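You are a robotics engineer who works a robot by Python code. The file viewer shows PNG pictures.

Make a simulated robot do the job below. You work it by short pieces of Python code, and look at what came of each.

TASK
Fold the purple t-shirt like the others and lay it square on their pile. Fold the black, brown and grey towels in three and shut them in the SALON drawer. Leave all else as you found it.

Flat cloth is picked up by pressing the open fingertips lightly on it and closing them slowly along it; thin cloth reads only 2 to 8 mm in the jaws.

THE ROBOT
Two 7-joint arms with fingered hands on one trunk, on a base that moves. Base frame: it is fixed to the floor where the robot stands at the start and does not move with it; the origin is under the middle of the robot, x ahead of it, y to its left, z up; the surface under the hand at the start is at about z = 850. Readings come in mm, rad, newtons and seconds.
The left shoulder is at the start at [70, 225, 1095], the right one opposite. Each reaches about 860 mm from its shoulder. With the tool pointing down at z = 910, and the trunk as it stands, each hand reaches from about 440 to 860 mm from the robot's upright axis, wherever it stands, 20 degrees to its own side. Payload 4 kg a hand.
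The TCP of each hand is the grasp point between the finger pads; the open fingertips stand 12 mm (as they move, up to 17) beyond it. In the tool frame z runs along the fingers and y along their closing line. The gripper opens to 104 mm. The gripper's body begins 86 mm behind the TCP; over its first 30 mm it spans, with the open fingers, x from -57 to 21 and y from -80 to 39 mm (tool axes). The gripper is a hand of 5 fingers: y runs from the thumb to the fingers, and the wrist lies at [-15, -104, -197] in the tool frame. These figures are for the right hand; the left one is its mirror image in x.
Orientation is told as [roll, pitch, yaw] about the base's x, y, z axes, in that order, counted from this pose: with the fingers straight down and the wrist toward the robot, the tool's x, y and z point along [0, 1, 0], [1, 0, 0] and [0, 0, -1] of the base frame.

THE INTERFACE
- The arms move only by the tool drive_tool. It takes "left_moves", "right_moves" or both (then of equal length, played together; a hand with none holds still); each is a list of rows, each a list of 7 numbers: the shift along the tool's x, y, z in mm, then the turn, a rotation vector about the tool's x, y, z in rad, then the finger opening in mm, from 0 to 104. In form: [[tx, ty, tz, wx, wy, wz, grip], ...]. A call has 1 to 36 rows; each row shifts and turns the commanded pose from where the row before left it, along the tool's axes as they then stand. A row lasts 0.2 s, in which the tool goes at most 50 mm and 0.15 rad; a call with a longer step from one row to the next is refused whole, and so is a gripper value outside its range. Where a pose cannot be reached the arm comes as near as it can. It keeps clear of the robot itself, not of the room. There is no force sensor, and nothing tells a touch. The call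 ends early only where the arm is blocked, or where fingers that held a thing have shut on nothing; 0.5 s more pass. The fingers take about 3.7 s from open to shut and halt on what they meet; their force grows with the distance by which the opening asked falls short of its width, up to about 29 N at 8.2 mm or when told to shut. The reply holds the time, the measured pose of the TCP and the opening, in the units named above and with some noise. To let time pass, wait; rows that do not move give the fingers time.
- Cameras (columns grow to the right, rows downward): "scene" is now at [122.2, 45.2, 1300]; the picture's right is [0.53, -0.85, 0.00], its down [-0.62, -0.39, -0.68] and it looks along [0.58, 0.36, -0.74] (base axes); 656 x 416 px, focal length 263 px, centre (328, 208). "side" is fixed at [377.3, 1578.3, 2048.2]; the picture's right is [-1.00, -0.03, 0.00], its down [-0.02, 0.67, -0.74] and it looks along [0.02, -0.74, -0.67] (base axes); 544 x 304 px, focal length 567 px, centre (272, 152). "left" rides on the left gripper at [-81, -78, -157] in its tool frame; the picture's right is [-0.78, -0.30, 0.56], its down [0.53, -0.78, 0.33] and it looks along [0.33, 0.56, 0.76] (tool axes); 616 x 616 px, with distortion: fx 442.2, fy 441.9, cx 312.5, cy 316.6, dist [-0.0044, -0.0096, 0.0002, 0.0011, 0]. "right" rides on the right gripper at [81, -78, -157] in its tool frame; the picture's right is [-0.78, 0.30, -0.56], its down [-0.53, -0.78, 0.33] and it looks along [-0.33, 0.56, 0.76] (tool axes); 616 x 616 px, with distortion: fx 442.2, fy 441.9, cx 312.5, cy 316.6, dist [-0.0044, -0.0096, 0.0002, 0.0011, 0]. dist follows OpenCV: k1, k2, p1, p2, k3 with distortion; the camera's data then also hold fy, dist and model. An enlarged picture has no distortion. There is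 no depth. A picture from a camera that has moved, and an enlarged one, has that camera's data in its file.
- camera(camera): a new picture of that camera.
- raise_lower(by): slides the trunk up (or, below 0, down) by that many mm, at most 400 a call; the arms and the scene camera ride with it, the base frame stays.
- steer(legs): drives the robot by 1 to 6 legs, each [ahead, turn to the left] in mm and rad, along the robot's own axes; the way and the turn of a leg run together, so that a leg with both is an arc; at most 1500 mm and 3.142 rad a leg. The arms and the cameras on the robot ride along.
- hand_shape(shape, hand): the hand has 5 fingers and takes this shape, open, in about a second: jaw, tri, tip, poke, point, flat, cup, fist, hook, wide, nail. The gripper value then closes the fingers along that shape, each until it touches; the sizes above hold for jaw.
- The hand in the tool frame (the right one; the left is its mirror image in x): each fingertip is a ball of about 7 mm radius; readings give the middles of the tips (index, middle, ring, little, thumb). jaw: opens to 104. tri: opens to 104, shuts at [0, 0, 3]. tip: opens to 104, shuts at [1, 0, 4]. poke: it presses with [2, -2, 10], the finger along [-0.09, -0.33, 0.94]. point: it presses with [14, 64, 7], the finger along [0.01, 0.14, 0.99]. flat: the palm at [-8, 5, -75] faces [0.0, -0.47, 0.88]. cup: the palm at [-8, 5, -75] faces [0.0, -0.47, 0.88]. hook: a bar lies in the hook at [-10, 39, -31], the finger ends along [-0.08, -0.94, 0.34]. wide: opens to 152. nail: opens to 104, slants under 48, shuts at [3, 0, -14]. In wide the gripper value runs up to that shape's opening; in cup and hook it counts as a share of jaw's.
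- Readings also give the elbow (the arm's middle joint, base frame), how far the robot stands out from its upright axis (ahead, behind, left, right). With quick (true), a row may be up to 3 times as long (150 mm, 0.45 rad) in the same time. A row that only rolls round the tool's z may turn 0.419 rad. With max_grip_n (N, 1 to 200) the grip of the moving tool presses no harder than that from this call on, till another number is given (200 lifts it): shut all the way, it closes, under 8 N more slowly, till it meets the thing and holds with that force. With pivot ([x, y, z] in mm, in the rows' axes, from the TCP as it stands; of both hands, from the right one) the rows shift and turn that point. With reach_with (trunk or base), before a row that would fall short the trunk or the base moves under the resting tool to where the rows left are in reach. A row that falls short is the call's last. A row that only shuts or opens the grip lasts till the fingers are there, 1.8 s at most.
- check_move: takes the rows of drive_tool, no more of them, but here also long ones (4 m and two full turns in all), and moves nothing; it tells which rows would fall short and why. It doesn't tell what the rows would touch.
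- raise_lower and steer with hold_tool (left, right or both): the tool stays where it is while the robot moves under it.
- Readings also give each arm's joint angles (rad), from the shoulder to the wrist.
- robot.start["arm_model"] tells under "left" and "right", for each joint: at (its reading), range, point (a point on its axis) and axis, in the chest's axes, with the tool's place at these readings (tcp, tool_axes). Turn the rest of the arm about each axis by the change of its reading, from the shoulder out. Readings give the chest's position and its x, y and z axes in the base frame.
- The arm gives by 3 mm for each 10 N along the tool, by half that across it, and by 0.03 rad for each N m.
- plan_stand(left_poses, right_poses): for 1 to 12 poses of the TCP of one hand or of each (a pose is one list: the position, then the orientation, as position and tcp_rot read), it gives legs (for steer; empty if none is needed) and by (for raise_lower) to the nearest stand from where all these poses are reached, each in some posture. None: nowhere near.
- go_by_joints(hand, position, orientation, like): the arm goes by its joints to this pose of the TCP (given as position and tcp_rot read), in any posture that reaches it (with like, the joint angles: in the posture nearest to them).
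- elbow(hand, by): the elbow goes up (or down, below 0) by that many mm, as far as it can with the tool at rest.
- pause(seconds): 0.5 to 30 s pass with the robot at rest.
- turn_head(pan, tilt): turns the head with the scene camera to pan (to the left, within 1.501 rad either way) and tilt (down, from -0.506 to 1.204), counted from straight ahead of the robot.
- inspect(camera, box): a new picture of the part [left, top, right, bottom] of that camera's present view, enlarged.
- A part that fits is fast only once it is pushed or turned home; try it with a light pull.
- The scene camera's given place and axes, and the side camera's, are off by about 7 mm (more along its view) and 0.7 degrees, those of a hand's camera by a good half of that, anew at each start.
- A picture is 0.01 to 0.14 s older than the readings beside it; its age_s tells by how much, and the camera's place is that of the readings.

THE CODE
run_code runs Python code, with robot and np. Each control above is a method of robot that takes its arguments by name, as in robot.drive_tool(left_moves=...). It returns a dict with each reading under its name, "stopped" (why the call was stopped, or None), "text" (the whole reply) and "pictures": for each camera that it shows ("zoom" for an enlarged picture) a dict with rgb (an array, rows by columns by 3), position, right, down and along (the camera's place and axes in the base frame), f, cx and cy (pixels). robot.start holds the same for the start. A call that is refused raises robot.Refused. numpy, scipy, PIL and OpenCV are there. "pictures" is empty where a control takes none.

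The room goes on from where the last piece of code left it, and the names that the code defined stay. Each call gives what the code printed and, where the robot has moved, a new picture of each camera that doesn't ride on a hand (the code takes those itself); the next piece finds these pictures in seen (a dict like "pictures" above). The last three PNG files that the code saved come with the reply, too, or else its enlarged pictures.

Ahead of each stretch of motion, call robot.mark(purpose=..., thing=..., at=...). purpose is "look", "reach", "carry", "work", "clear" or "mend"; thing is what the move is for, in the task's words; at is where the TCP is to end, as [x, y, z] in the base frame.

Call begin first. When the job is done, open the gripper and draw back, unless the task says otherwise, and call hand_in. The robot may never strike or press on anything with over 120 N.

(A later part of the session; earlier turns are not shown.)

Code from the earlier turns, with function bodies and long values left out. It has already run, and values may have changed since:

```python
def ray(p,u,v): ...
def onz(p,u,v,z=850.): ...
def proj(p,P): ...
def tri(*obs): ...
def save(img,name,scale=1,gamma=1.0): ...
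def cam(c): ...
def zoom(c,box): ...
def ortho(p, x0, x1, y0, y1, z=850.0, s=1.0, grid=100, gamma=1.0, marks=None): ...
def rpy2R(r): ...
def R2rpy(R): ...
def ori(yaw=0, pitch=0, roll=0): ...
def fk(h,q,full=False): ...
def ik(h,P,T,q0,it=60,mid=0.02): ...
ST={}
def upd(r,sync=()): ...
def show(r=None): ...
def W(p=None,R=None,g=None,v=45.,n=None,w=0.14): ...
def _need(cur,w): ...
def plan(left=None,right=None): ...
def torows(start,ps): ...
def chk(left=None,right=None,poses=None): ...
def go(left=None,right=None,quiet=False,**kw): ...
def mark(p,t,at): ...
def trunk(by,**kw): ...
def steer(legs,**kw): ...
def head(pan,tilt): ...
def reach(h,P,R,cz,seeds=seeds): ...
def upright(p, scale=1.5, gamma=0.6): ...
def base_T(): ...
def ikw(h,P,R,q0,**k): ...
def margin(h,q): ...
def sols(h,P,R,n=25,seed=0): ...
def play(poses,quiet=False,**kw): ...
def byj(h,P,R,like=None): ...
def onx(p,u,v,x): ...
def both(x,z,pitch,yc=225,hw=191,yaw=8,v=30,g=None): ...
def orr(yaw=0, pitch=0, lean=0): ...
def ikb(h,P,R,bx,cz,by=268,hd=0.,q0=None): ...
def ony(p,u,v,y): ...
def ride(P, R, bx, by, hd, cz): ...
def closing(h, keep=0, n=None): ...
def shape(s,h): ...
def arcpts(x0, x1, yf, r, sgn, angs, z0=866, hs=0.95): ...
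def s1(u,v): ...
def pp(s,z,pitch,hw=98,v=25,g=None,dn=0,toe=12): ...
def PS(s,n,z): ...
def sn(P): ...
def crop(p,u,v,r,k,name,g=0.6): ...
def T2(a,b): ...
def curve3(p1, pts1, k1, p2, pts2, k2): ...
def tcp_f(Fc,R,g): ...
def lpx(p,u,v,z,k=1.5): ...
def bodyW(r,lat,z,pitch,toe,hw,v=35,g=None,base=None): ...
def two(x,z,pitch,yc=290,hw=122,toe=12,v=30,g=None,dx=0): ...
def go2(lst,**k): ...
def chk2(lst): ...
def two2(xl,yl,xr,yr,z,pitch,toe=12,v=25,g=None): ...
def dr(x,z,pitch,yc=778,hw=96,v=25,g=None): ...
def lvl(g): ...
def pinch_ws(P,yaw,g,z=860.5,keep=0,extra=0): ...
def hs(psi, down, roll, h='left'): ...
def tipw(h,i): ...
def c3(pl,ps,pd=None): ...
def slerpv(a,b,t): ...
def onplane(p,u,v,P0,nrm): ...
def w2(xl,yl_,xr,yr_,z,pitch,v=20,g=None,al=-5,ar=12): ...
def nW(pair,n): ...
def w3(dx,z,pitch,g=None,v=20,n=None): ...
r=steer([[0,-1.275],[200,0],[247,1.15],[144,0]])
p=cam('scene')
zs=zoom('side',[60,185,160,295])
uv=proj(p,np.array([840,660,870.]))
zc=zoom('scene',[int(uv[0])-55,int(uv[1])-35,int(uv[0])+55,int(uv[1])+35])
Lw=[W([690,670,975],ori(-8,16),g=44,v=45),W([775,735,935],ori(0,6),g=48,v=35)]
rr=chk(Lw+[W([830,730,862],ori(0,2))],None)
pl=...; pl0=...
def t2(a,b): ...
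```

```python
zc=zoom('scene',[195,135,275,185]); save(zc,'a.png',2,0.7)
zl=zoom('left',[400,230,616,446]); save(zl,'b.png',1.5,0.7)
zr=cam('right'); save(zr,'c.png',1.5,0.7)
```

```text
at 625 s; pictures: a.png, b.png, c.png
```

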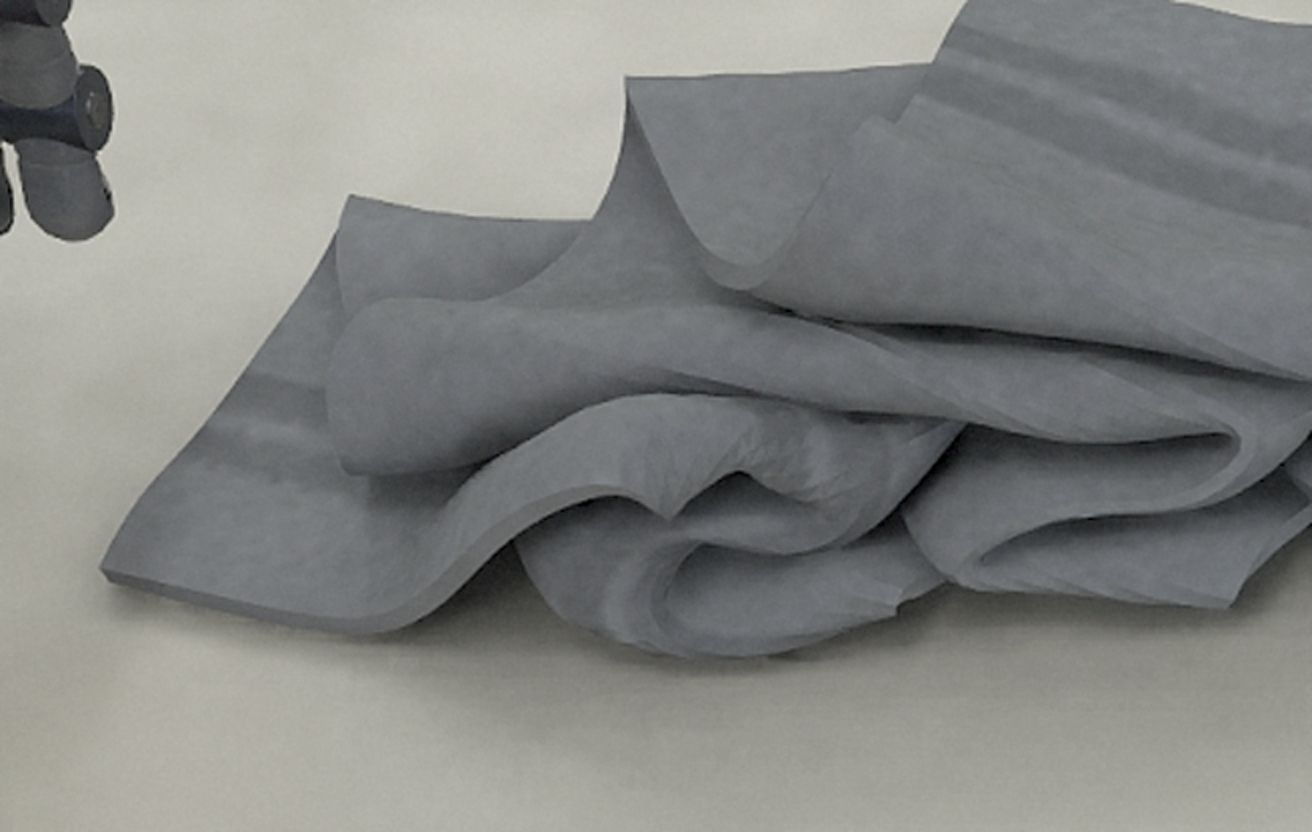

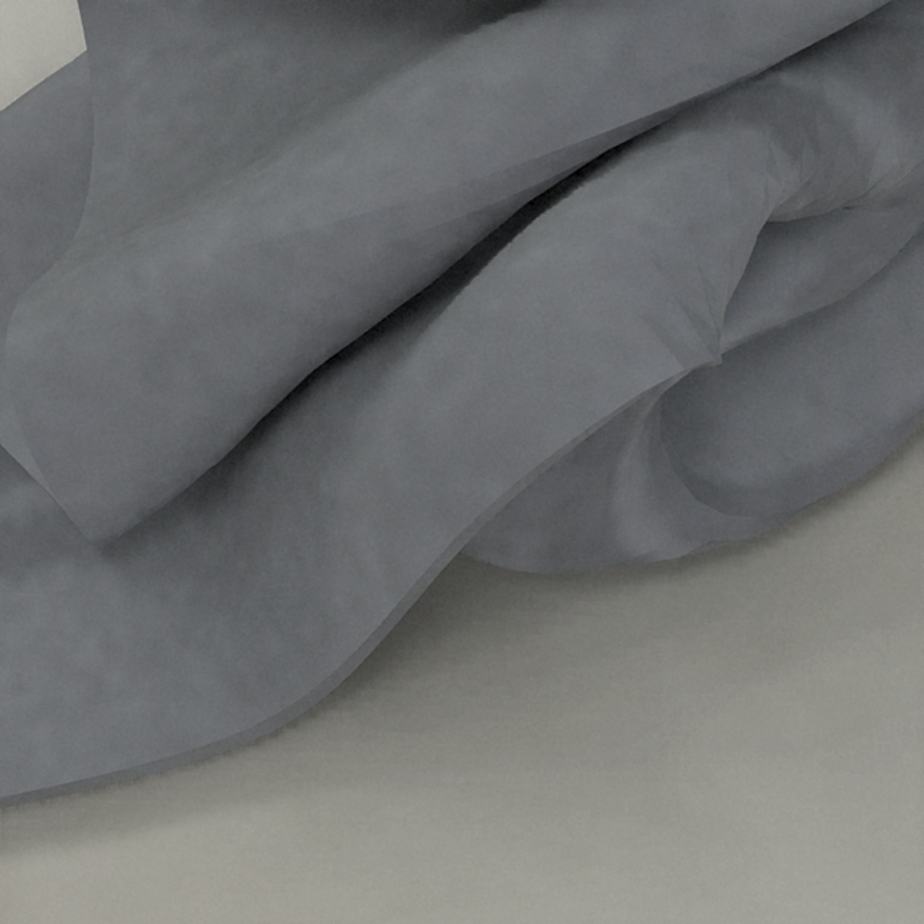

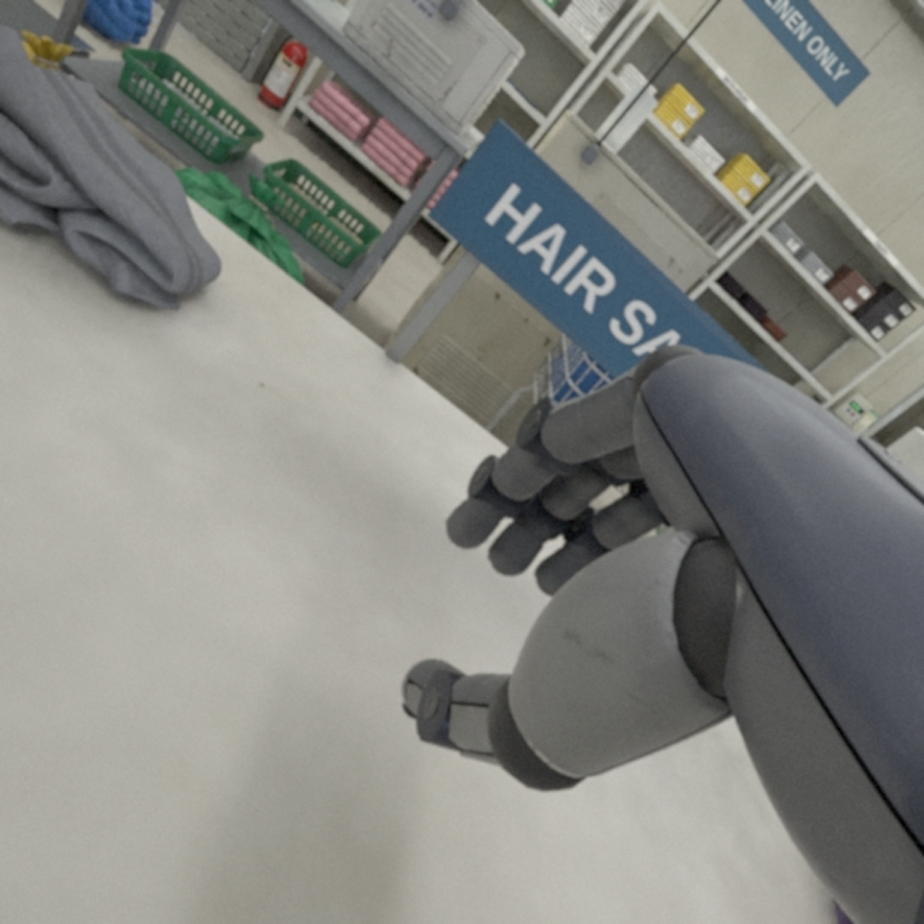

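```python
print('tip',t2((612,503),(852,470)))
print('tip scene',tri((zc,668/2,517/2),(zl,718/1.5,358/1.5)))
print('C scene',tri((zc,103/2,568/2),(pl,559/1.5,631/1.5)))
import cv2
save(cv2.resize(pl0['rgb'][300:450,290:490],None,fx=6,fy=6,interpolation=cv2.INTER_CUBIC),'a.png',1,0.6)
```

```text
tip (array([777., 632., 883.]), [1.9, 1.9])
tip scene (array([770.52, 632.57, 896.74]), [0.7, 0.7])
C scene (array([781.45, 740.43, 873.83]), [3.0, 3.0])
at 625 s; pictures: a.png
```

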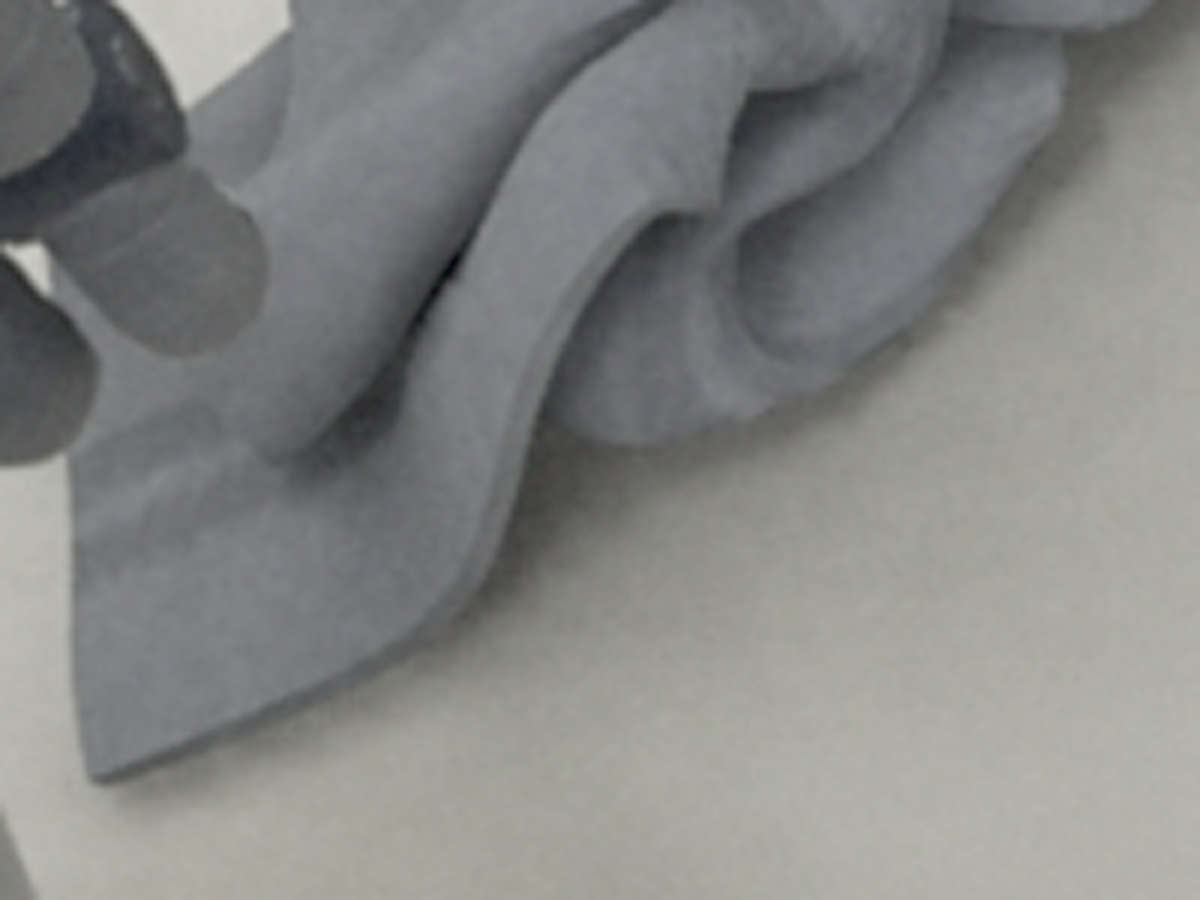

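```python
e0=[(290+u/6,300+v/6) for u,v in [(92,778),(200,738),(300,695),(400,640),(455,590),(490,500),(520,400),(560,310),(610,235),(650,203),(715,208)]]
e1=[(0,795),(120,768),(250,728),(330,678),(400,605),(470,525),(560,450),(640,397),(718,358)]
E3=curve3(zl,e1,1.5,pl0,e0,1.0)
f0=[(290+u/6,300+v/6) for u,v in [(545,405),(570,430),(630,445),(700,432),(760,415),(840,375)]]
f1=[(465,552),(520,572),(600,570),(680,560),(760,540)]
F3=curve3(zl,f1,1.5,pl0,f0,1.0)
for q in f1: print(q,onz(zl,q[0]/1.5,q[1]/1.5,856).round())
```

```text
(0, 795) [790.3 731.6 845.7] 0.01
(120, 768) [785.  714.4 846.9] 0.01
(250, 728) [779.6 695.9 851.5] 0.04
(330, 678) [776.7 683.  860.5] 0.04
(400, 605) [775.7 670.9 871.4] 0.05
(470, 525) [776.  659.6 880.3] 0.06
(560, 450) [774.9 648.  888. ] 0.02
(640, 397) [774.4 639.1 890.6] 0.03
(718, 358) [777.4 631.6 881.8] 1.5
(465, 552) [792.2 663.  839.1] 0.01
(520, 572) [781.9 658.6 849.5] 0.01
(600, 570) [777.2 651.  850.2] 0.03
(680, 560) [773.5 643.2 851.1] 0.03
(760, 540) [770.7 635.4 852.5] 0.04
(465, 552) [785. 662. 856.]
(520, 572) [779. 658. 856.]
(600, 570) [775. 651. 856.]
(680, 560) [772. 644. 856.]
(760, 540) [769. 636. 856.]
at 625 s; pictures: none, as the robot has not moved
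```

```python
RG=ori(-13,55)
def TT(T,g,R=None,h='left'):
    R=RG if R is None else R
    return np.array(T,float)-R@np.array([0,-(g/2+7.3),3])
Lw=[W(TT([748,692,900],56,ori(-9,38)),ori(-9,38),g=56,v=25),W(TT([755,684,866],56),RG,v=16),W(TT([763,682,860.5],56),RG,v=8)]
Lw2=[W(TT([792,675,860.5],56),RG,v=7)]
Lw3=[W(TT([804,726,860.5],56),RG,v=7)]
rr=chk(Lw+Lw2+Lw3,None); print(rr['text'][:300])
if 'every row' in rr['text']:
    mark('reach','grey towel',TT([792,675,860.5],56).round().tolist())
    go(Lw,None); print(tipw('left',4))
    save(cam('left'),'a.png',1.5,0.7); save(zoom('scene',[185,130,285,200]),'b.png',1.5,0.7); save(zoom('side',[90,220,190,295]),'c.png',1.8,0.8)
```

```text
check 23 rows: every row is in reach
left fingertips at the last pose, as now bent (base frame): [[841.0, 710.0, 913.0], [845.0, 727.0, 913.0], [845.0, 744.0, 915.0], [840.0, 761.0, 924.0], [806.0, 725.0, 862.0]]
every row is in reach
left fingertips at the last pose, as now bent (base frame): [[841.0, 710.0, 913.0], [845.0, 727.0, 913.0], [845.0, 744.0, 915.0], [840.0, 761.0, 924.0], [806.0, 725.0, 862.0]]
left [781.2 677.1 889.6] rpy [ -0.17 -55.18 -13.01] gap 55.6 q [0.33, 0.616, -0.407, 1.3, 0.269, 0.182, 0.419] elbow [265.0, 777.0, 971.0]
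right [566.  284.3 984.7] rpy [ -0.17 -26.01   5.1 ] gap 33.6 q [0.323, 0.394, -0.75, 2.382, -0.229, -1.515, 0.749] elbow [273.0, 29.0, 935.0]
t 627.2 base [89.3, 369.5, 0.003] chest [89.9, 367.7, 1224.6]
[763.61 682.28 858.72]
at 627 s; pictures: scene, side, a.png, b.png, c.png
```

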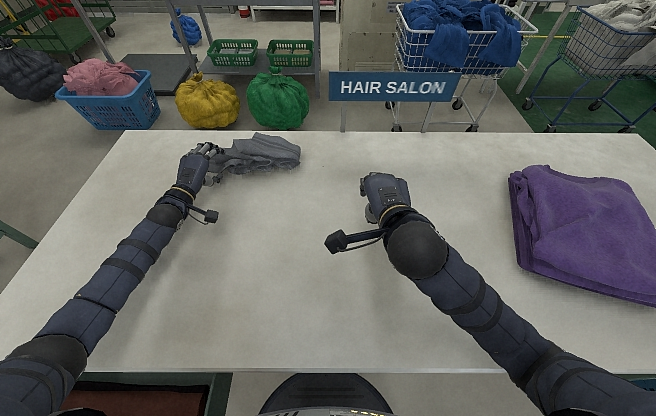

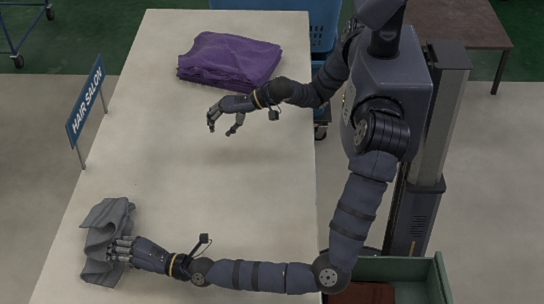

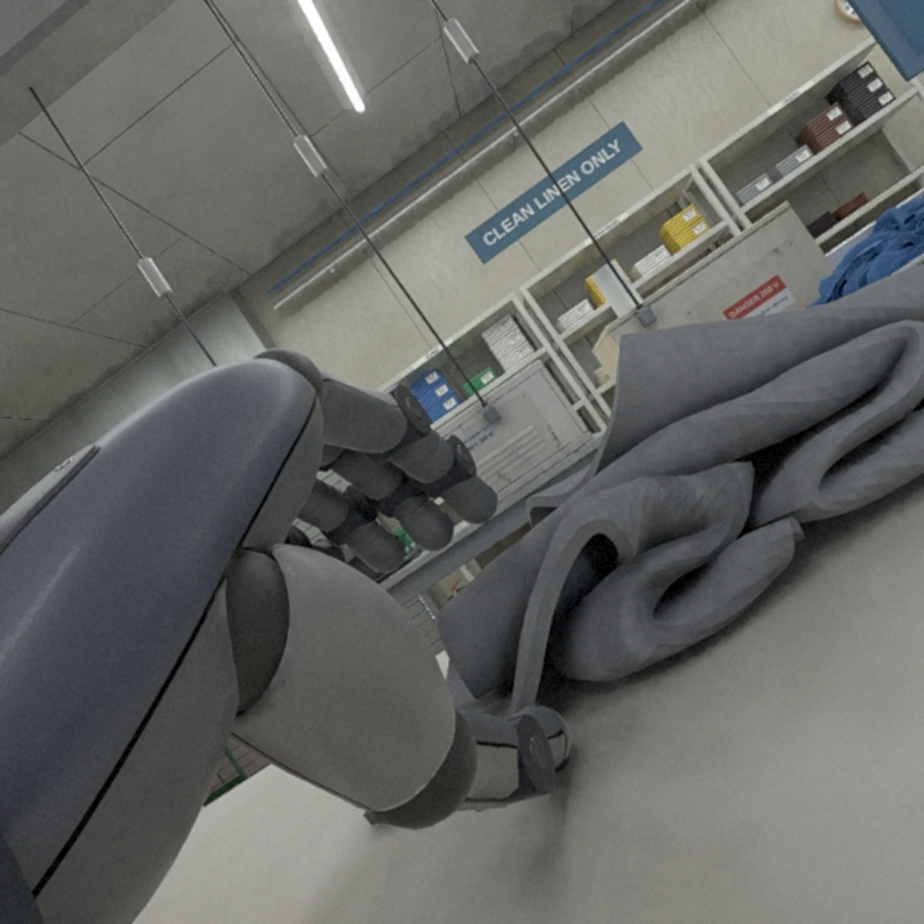

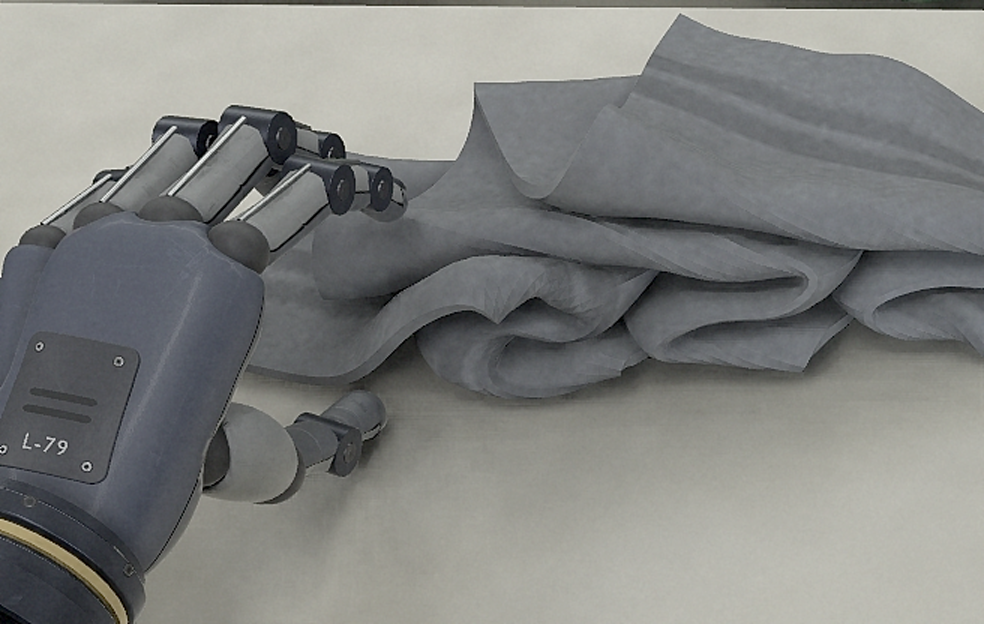

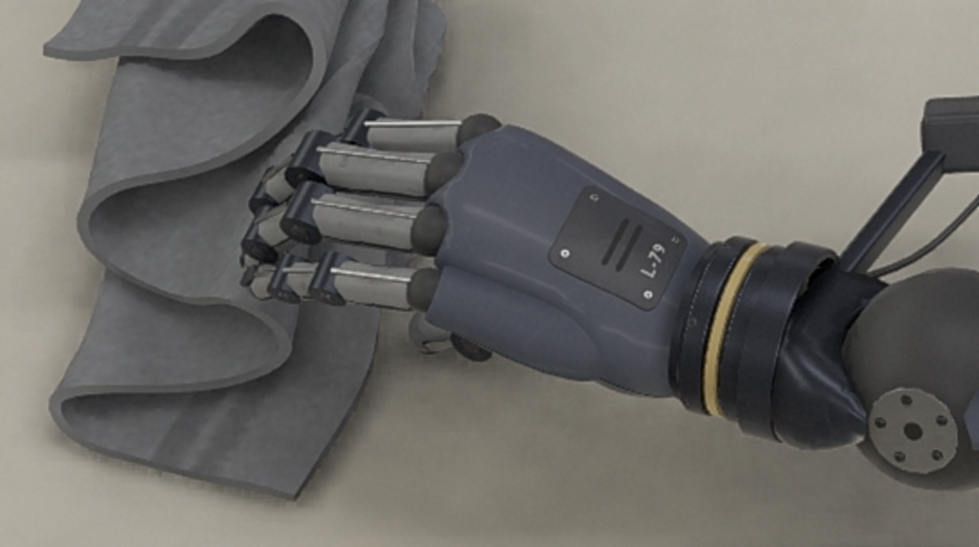

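```python
pl1=cam('left')
print(proj(pl1,np.array([778,674,860.]))[0]*1.5, proj(pl1,np.array(tipw('left',4)))[0]*1.5)
mark('reach','grey towel',TT([796,700,861],56).round().tolist())
go([W(TT([774,675,861],56),RG,v=7),W(TT([791,673,861],56),RG,v=7)],None); print(tipw('left',4))
save(cam('left'),'a.png',1.5,0.7); save(zoom('scene',[185,130,285,200]),'b.png',1.5,0.7)
```

```text
[541.83 681.62] [518.28 721.74]
left [809.2 668.1 890.6] rpy [ -0.17 -55.12 -13.12] gap 55.6 q [0.435, 0.576, -0.468, 1.189, 0.26, 0.197, 0.429] elbow [294.0, 766.0, 977.0]
right [565.9 284.4 984.8] rpy [ -0.17 -26.01   5.1 ] gap 33.6 q [0.323, 0.394, -0.75, 2.382, -0.229, -1.515, 0.749] elbow [273.0, 29.0, 935.0]
t 628.6 base [89.3, 369.5, 0.003] chest [89.8, 367.9, 1224.6]
[791.59 673.33 859.74]
at 629 s; pictures: scene, side, a.png, b.png
```

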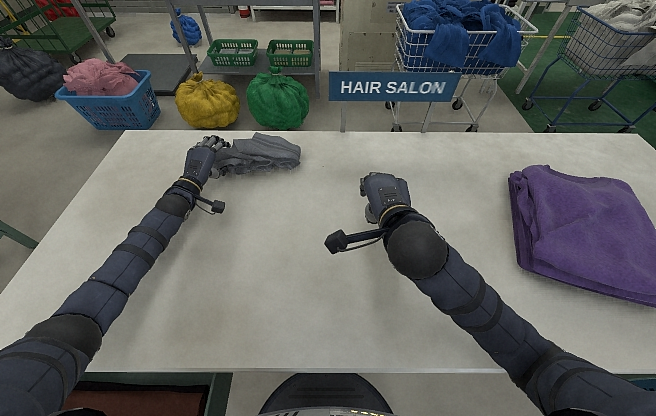

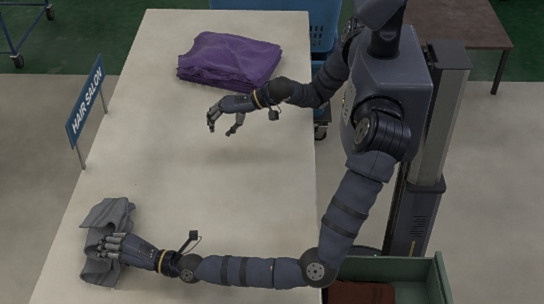

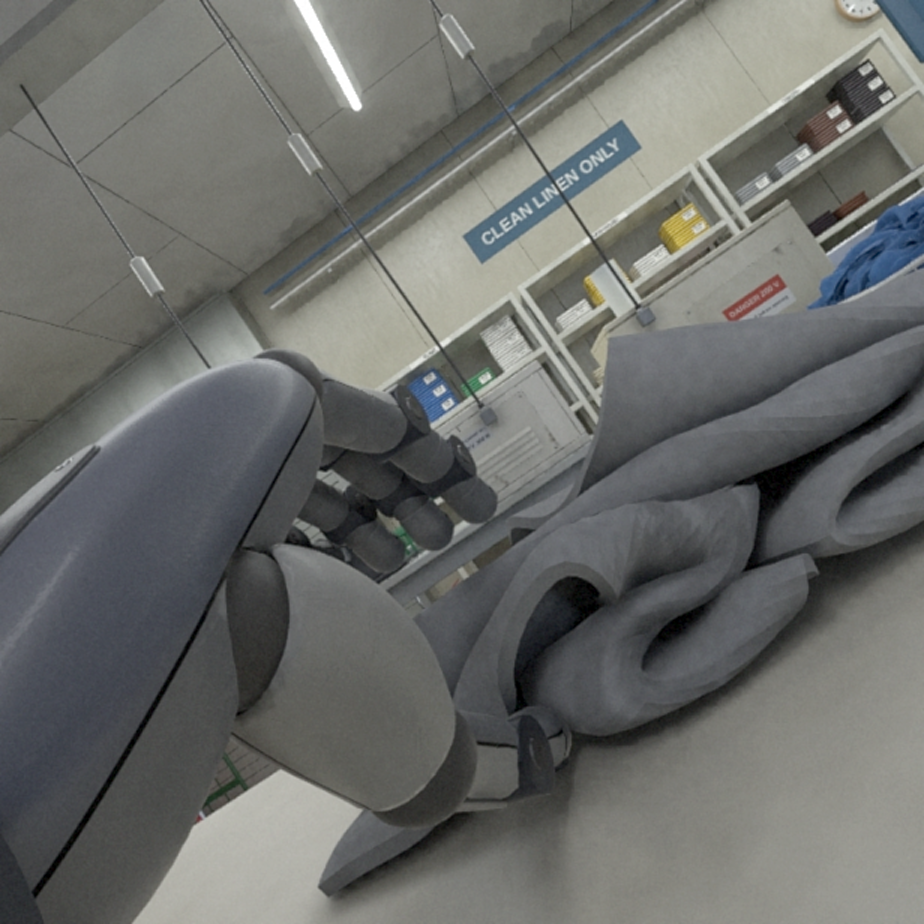

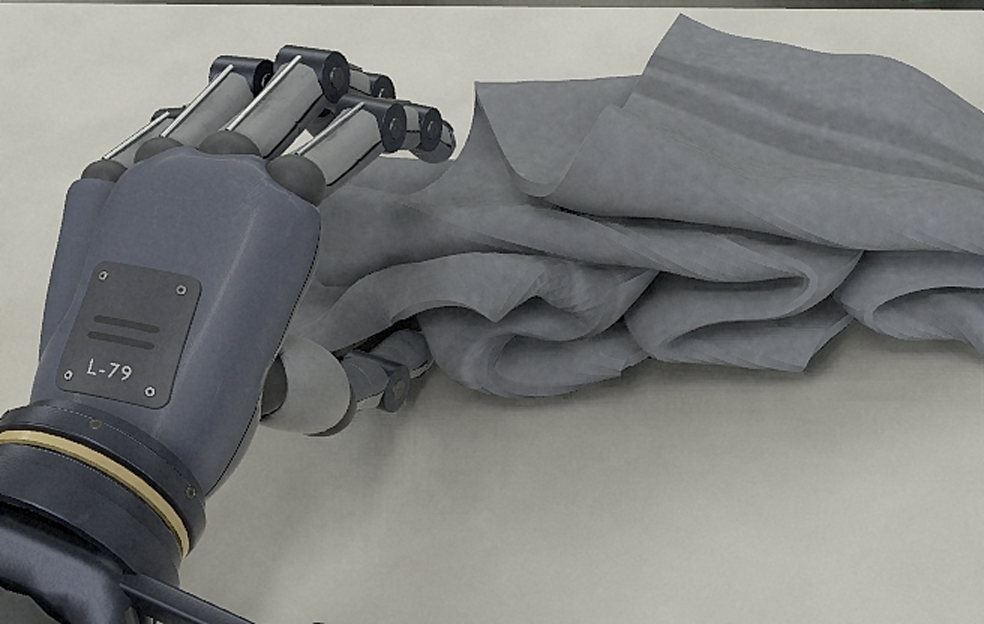

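```python
mark('reach','grey towel',TT([806,716,863],56).round().tolist())
go([W(TT([799,695,862],56),RG,v=7),W(TT([806,716,863],56),RG,v=7)],None); print(tipw('left',4))
pl2=cam('left'); save(pl2,'a.png',1.5,0.7); save(zoom('scene',[170,125,270,195]),'b.png',1.5,0.7); zs=zoom('side',[70,230,170,304]); save(zs,'c.png',1.8,0.8)
```

```text
left [824.2 711.3 891.9] rpy [ -0.17 -55.12 -13.12] gap 55.6 q [0.543, 0.646, -0.586, 1.035, 0.271, 0.307, 0.539] elbow [312.0, 783.0, 1002.0]
right [566.  284.5 984.8] rpy [ -0.17 -26.01   5.1 ] gap 33.6 q [0.323, 0.394, -0.75, 2.382, -0.229, -1.513, 0.749] elbow [273.0, 29.0, 935.0]
t 630.4 base [89.3, 369.5, 0.003] chest [89.9, 368.0, 1224.6]
[806.06 714.9  860.66]
at 630 s; pictures: scene, side, a.png, b.png, c.png
```

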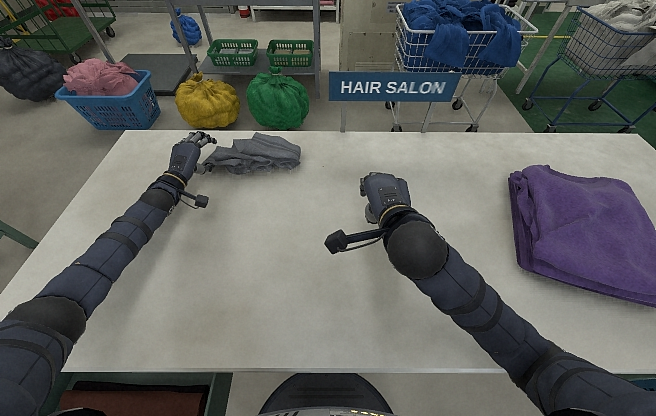

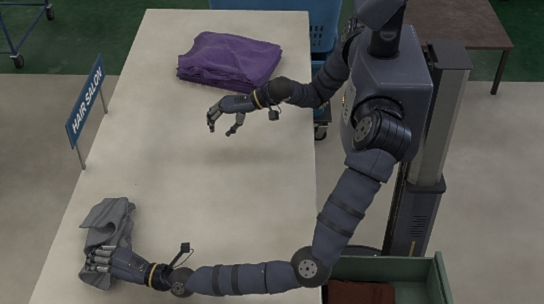

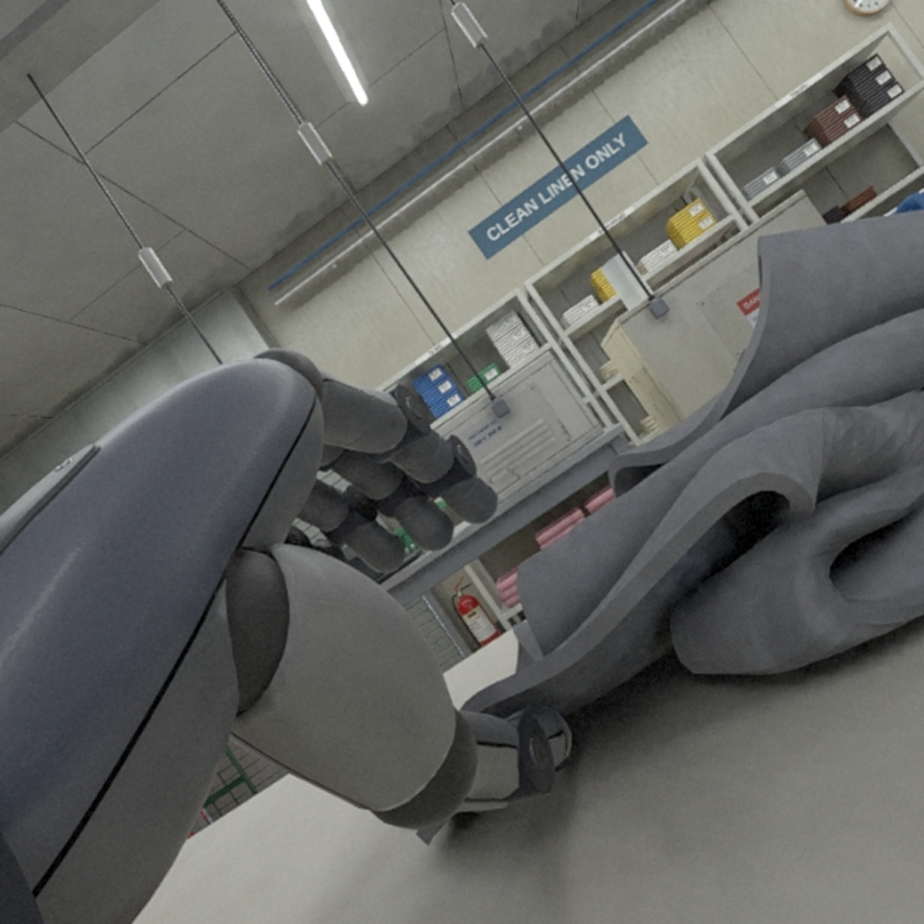

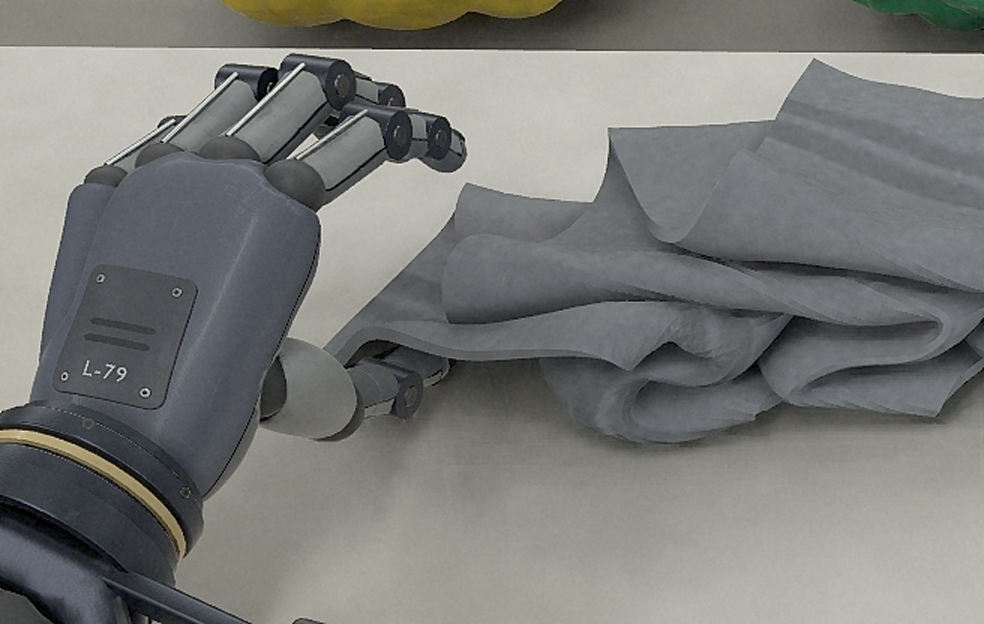

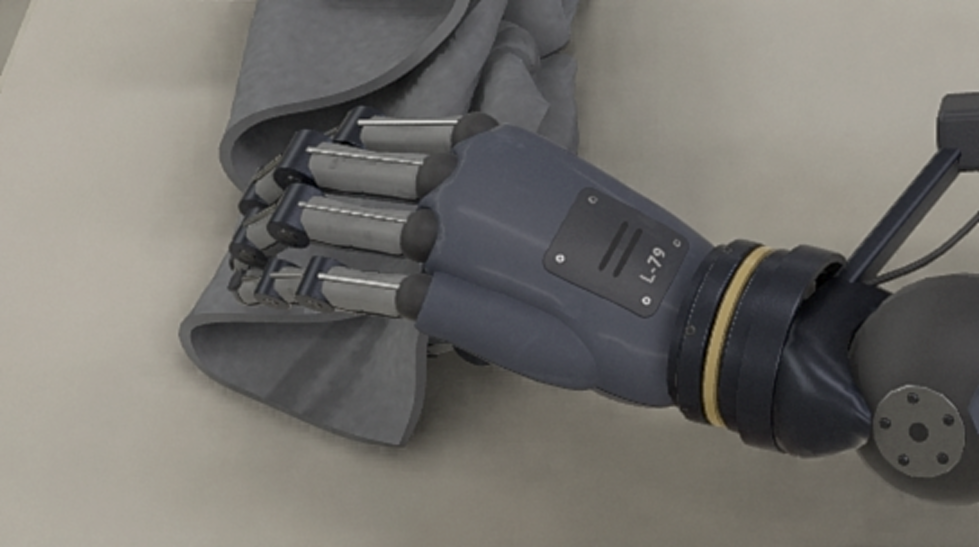

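```python
print('corner',onz(zs,403/1.8,445/1.8,855).round()-[0,17,0], np.round(lpx(pl2,428,842,853)), 'edge', onz(zs,425/1.8,335/1.8,875).round()-[0,17,0])
mark('reach','grey towel',TT([816,728,864],56).round().tolist())
go([W(TT([816,728,864],56),RG,v=7)],None); print(tipw('left',4))
pl2=cam('left'); save(pl2,'a.png',1.5,0.7); save(zoom('scene',[170,125,270,195]),'b.png',1.5,0.7); zs=zoom('side',[70,230,170,304]); save(zs,'c.png',1.8,0.8)
```

```text
corner [805. 753. 855.] [797. 752. 853.] edge [801. 723. 875.]
left [834.  723.7 892.9] rpy [ -0.17 -55.12 -13.12] gap 55.6 q [0.6, 0.651, -0.637, 0.951, 0.264, 0.351, 0.585] elbow [325.0, 784.0, 1011.0]
right [566.  284.4 984.8] rpy [ -0.17 -26.01   5.1 ] gap 33.6 q [0.323, 0.394, -0.75, 2.382, -0.229, -1.513, 0.749] elbow [273.0, 29.0, 935.0]
t 631.4 base [89.3, 369.5, 0.003] chest [89.9, 368.0, 1224.6]
[815.86 727.3  861.66]
at 631 s; pictures: scene, side, a.png, b.png, c.png
```

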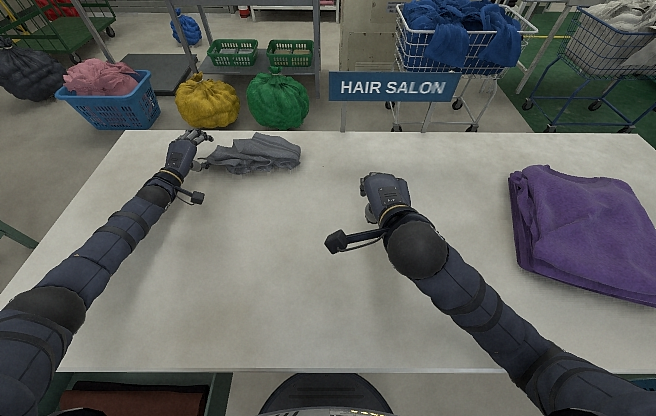

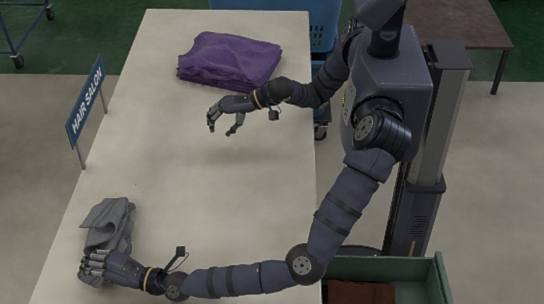

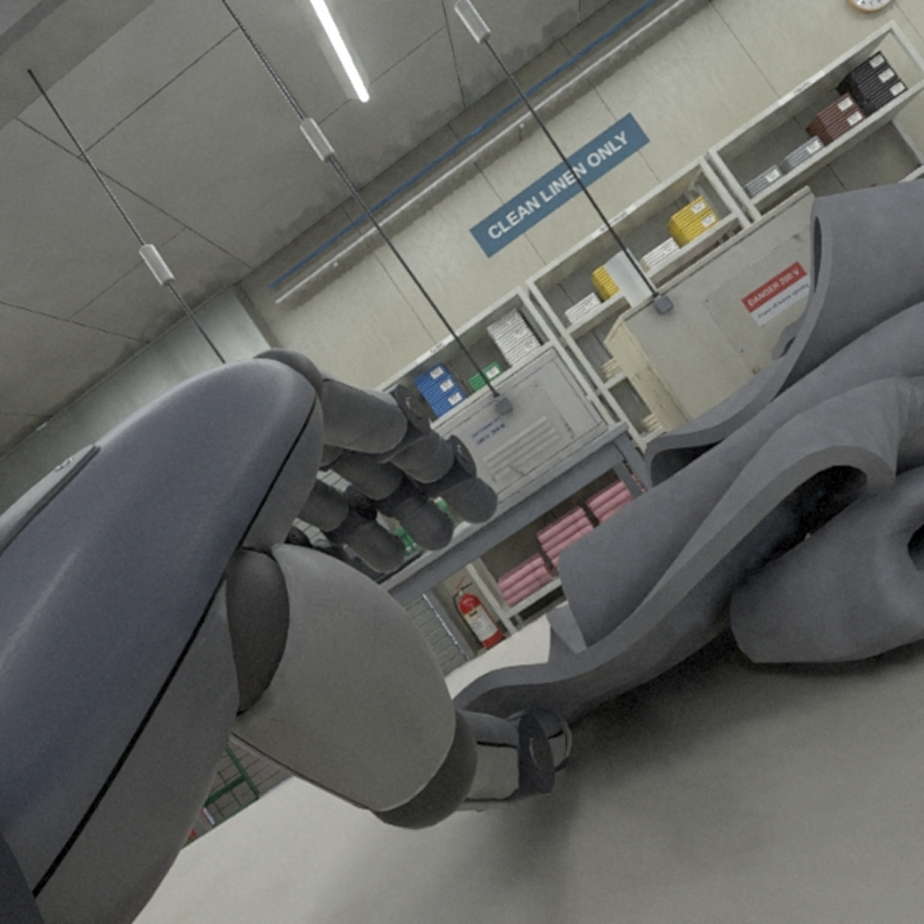

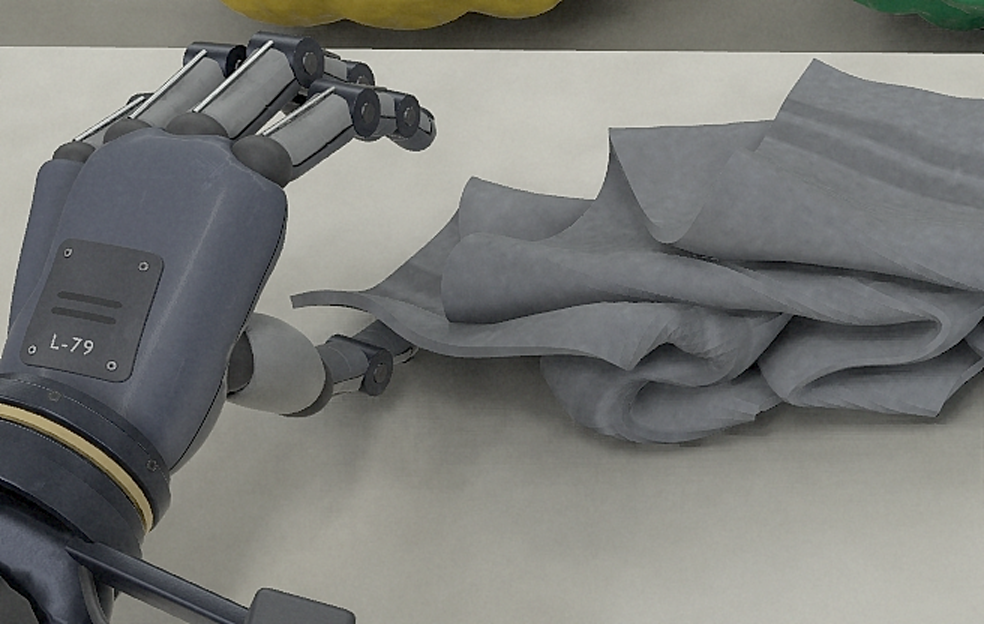

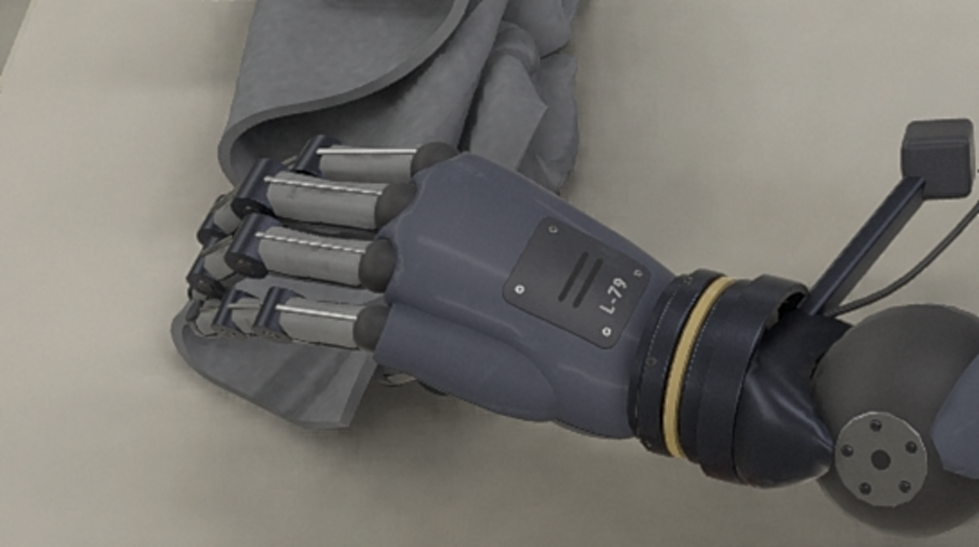

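```python
zc=zoom('scene',[170,125,270,195])
print('corner',tri((zc,291/1.5,297/1.5),(zs,347/1.8,427/1.8)))
print('ref A',tri((zc,815/1.5,58/1.5),(pl,(729-9)/1.5,(130-6)/1.5)))
zs0=zoom('side',[60,185,160,295]); print('ref A side',tri((zc,815/1.5,58/1.5),(zs0,465/2.5,288/2.5)))
print('thumb in scene',proj(zc,np.array(tipw('left',4)))[0]*1.5,'side',proj(zs,np.array(tipw('left',4)))[0]*1.8)
print('index in scene',proj(zc,np.array(tipw('left',0)))[0]*1.5)
e0=[(u/1.5,v/1.5) for u,v in [(291,297),(330,291),(365,297),(400,325),(440,345),(500,350),(560,345)]]
e1=[(455,700),(480,675),(520,664),(560,660),(600,648),(650,605)]
curve3(pl2,[(a-9,b-6) for a,b in e1],1.5,zc,e0,1.0)
save(zoom('left',[270,380,420,530]),'a.png',1.5,0.6)
```

```text
corner (array([824.26, 770.75, 870.9 ]), [5.2, 5.2])
ref A (array([908.82, 593.98, 911.86]), [0.3, 0.3])
ref A side (array([919.37, 600.5 , 898.95]), [5.0, 5.0])
thumb in scene [414.32 347.72] side [397.89 326.22]
index in scene [427.89 139.96]
(446, 694) [826.1 744.3 876.1] 0.01
(471, 669) [813.5 731.  881.1] 0.04
(511, 658) [804.3 718.6 880.3] 0.01
(551, 654) [801.1 709.4 876.8] 0.05
(591, 642) [803.3 700.2 873.6] 0.05
(641, 599) [798.7 684.9 877.2] 0.04
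at 631 s; pictures: a.png
```

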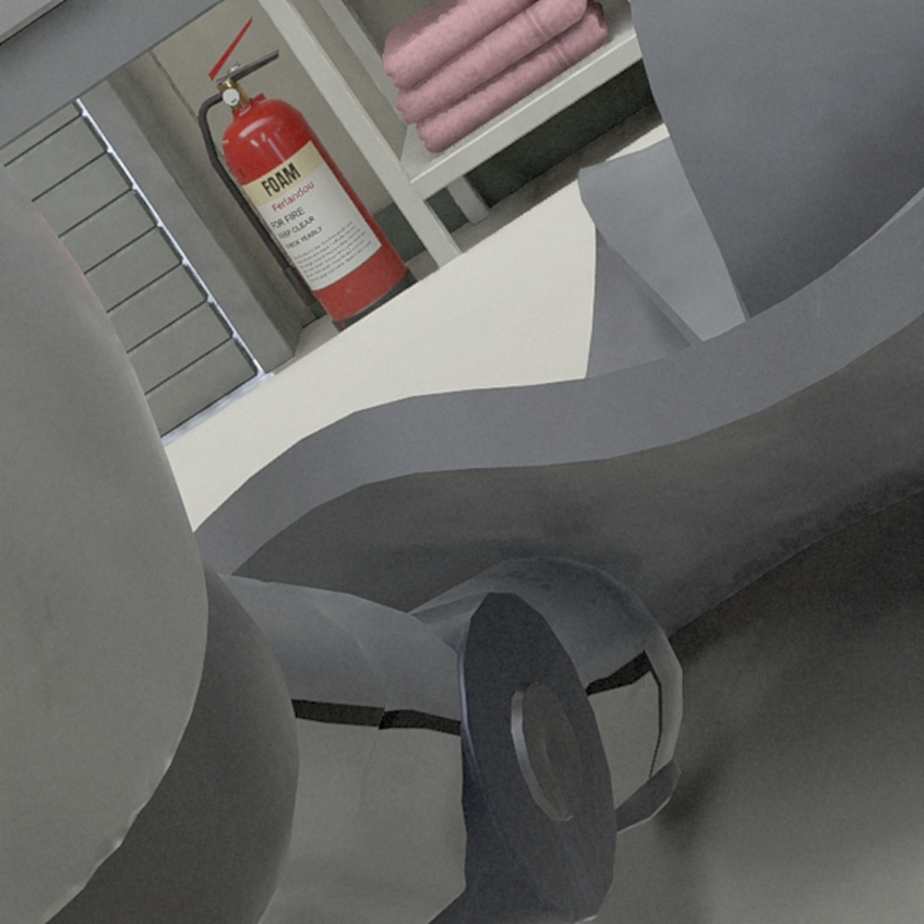

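```python
Lw=[]
for i,gi in enumerate(np.linspace(56,0,11)[1:]):
    t=(i+1)/10; R=ori(-13,55-13*min(1,t*1.5)); T=np.array([816+2*t,728+1*t,864.])
    Lw.append(W(TT(T,max(gi,4),R),R,g=gi,n=1))
Lw.append(W(n=4))
rr=chk(Lw,None); print(rr['text'][:100])
mark('work','grey towel',Lw[-2]['p'].round().tolist())
go(Lw,None,max_grip_n=12); print(ST['left_fingertips'])
save(cam('left'),'a.png',1.5,0.7); save(zoom('scene',[170,125,270,195]),'b.png',1.5,0.7); zs=zoom('side',[70,230,170,304]); save(zs,'c.png',1.8,0.8)
```

```text
check 14 rows: every row is in reach
left fingertips at the last pose, as now bent (base frame): [[850.0, 714.0, 892.0], [854.0, 731.0, 892.0], [856.0, 748.0, 895.0], [852.0, 764.0, 905.0], [799.0, 732.0, 845.0]]
every row is in reach
left fingertips at the last pose, as now bent (base frame): [[850.0, 714.0, 89
left [823.6 726.7 871.4] rpy [ -0.23 -41.88 -12.72] gap 0.0 q [0.702, 0.77, -0.887, 1.051, 0.279, 0.12, 0.759] elbow [328.0, 812.0, 1044.0]
right [565.9 284.4 984.8] rpy [ -0.17 -26.01   5.1 ] gap 33.6 q [0.323, 0.394, -0.75, 2.382, -0.229, -1.515, 0.749] elbow [273.0, 29.0, 935.0]
t 635.4 base [89.3, 369.5, 0.003] chest [89.8, 367.9, 1224.6]
[[-5.9, 7.4, 5.1], [11.6, 2.5, 4.9], [27.0, -0.9, -0.2], [41.3, 1.9, -12.3], [-0.3, -9.6, 5.0]]
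at 635 s; pictures: scene, side, a.png, b.png, c.png
```

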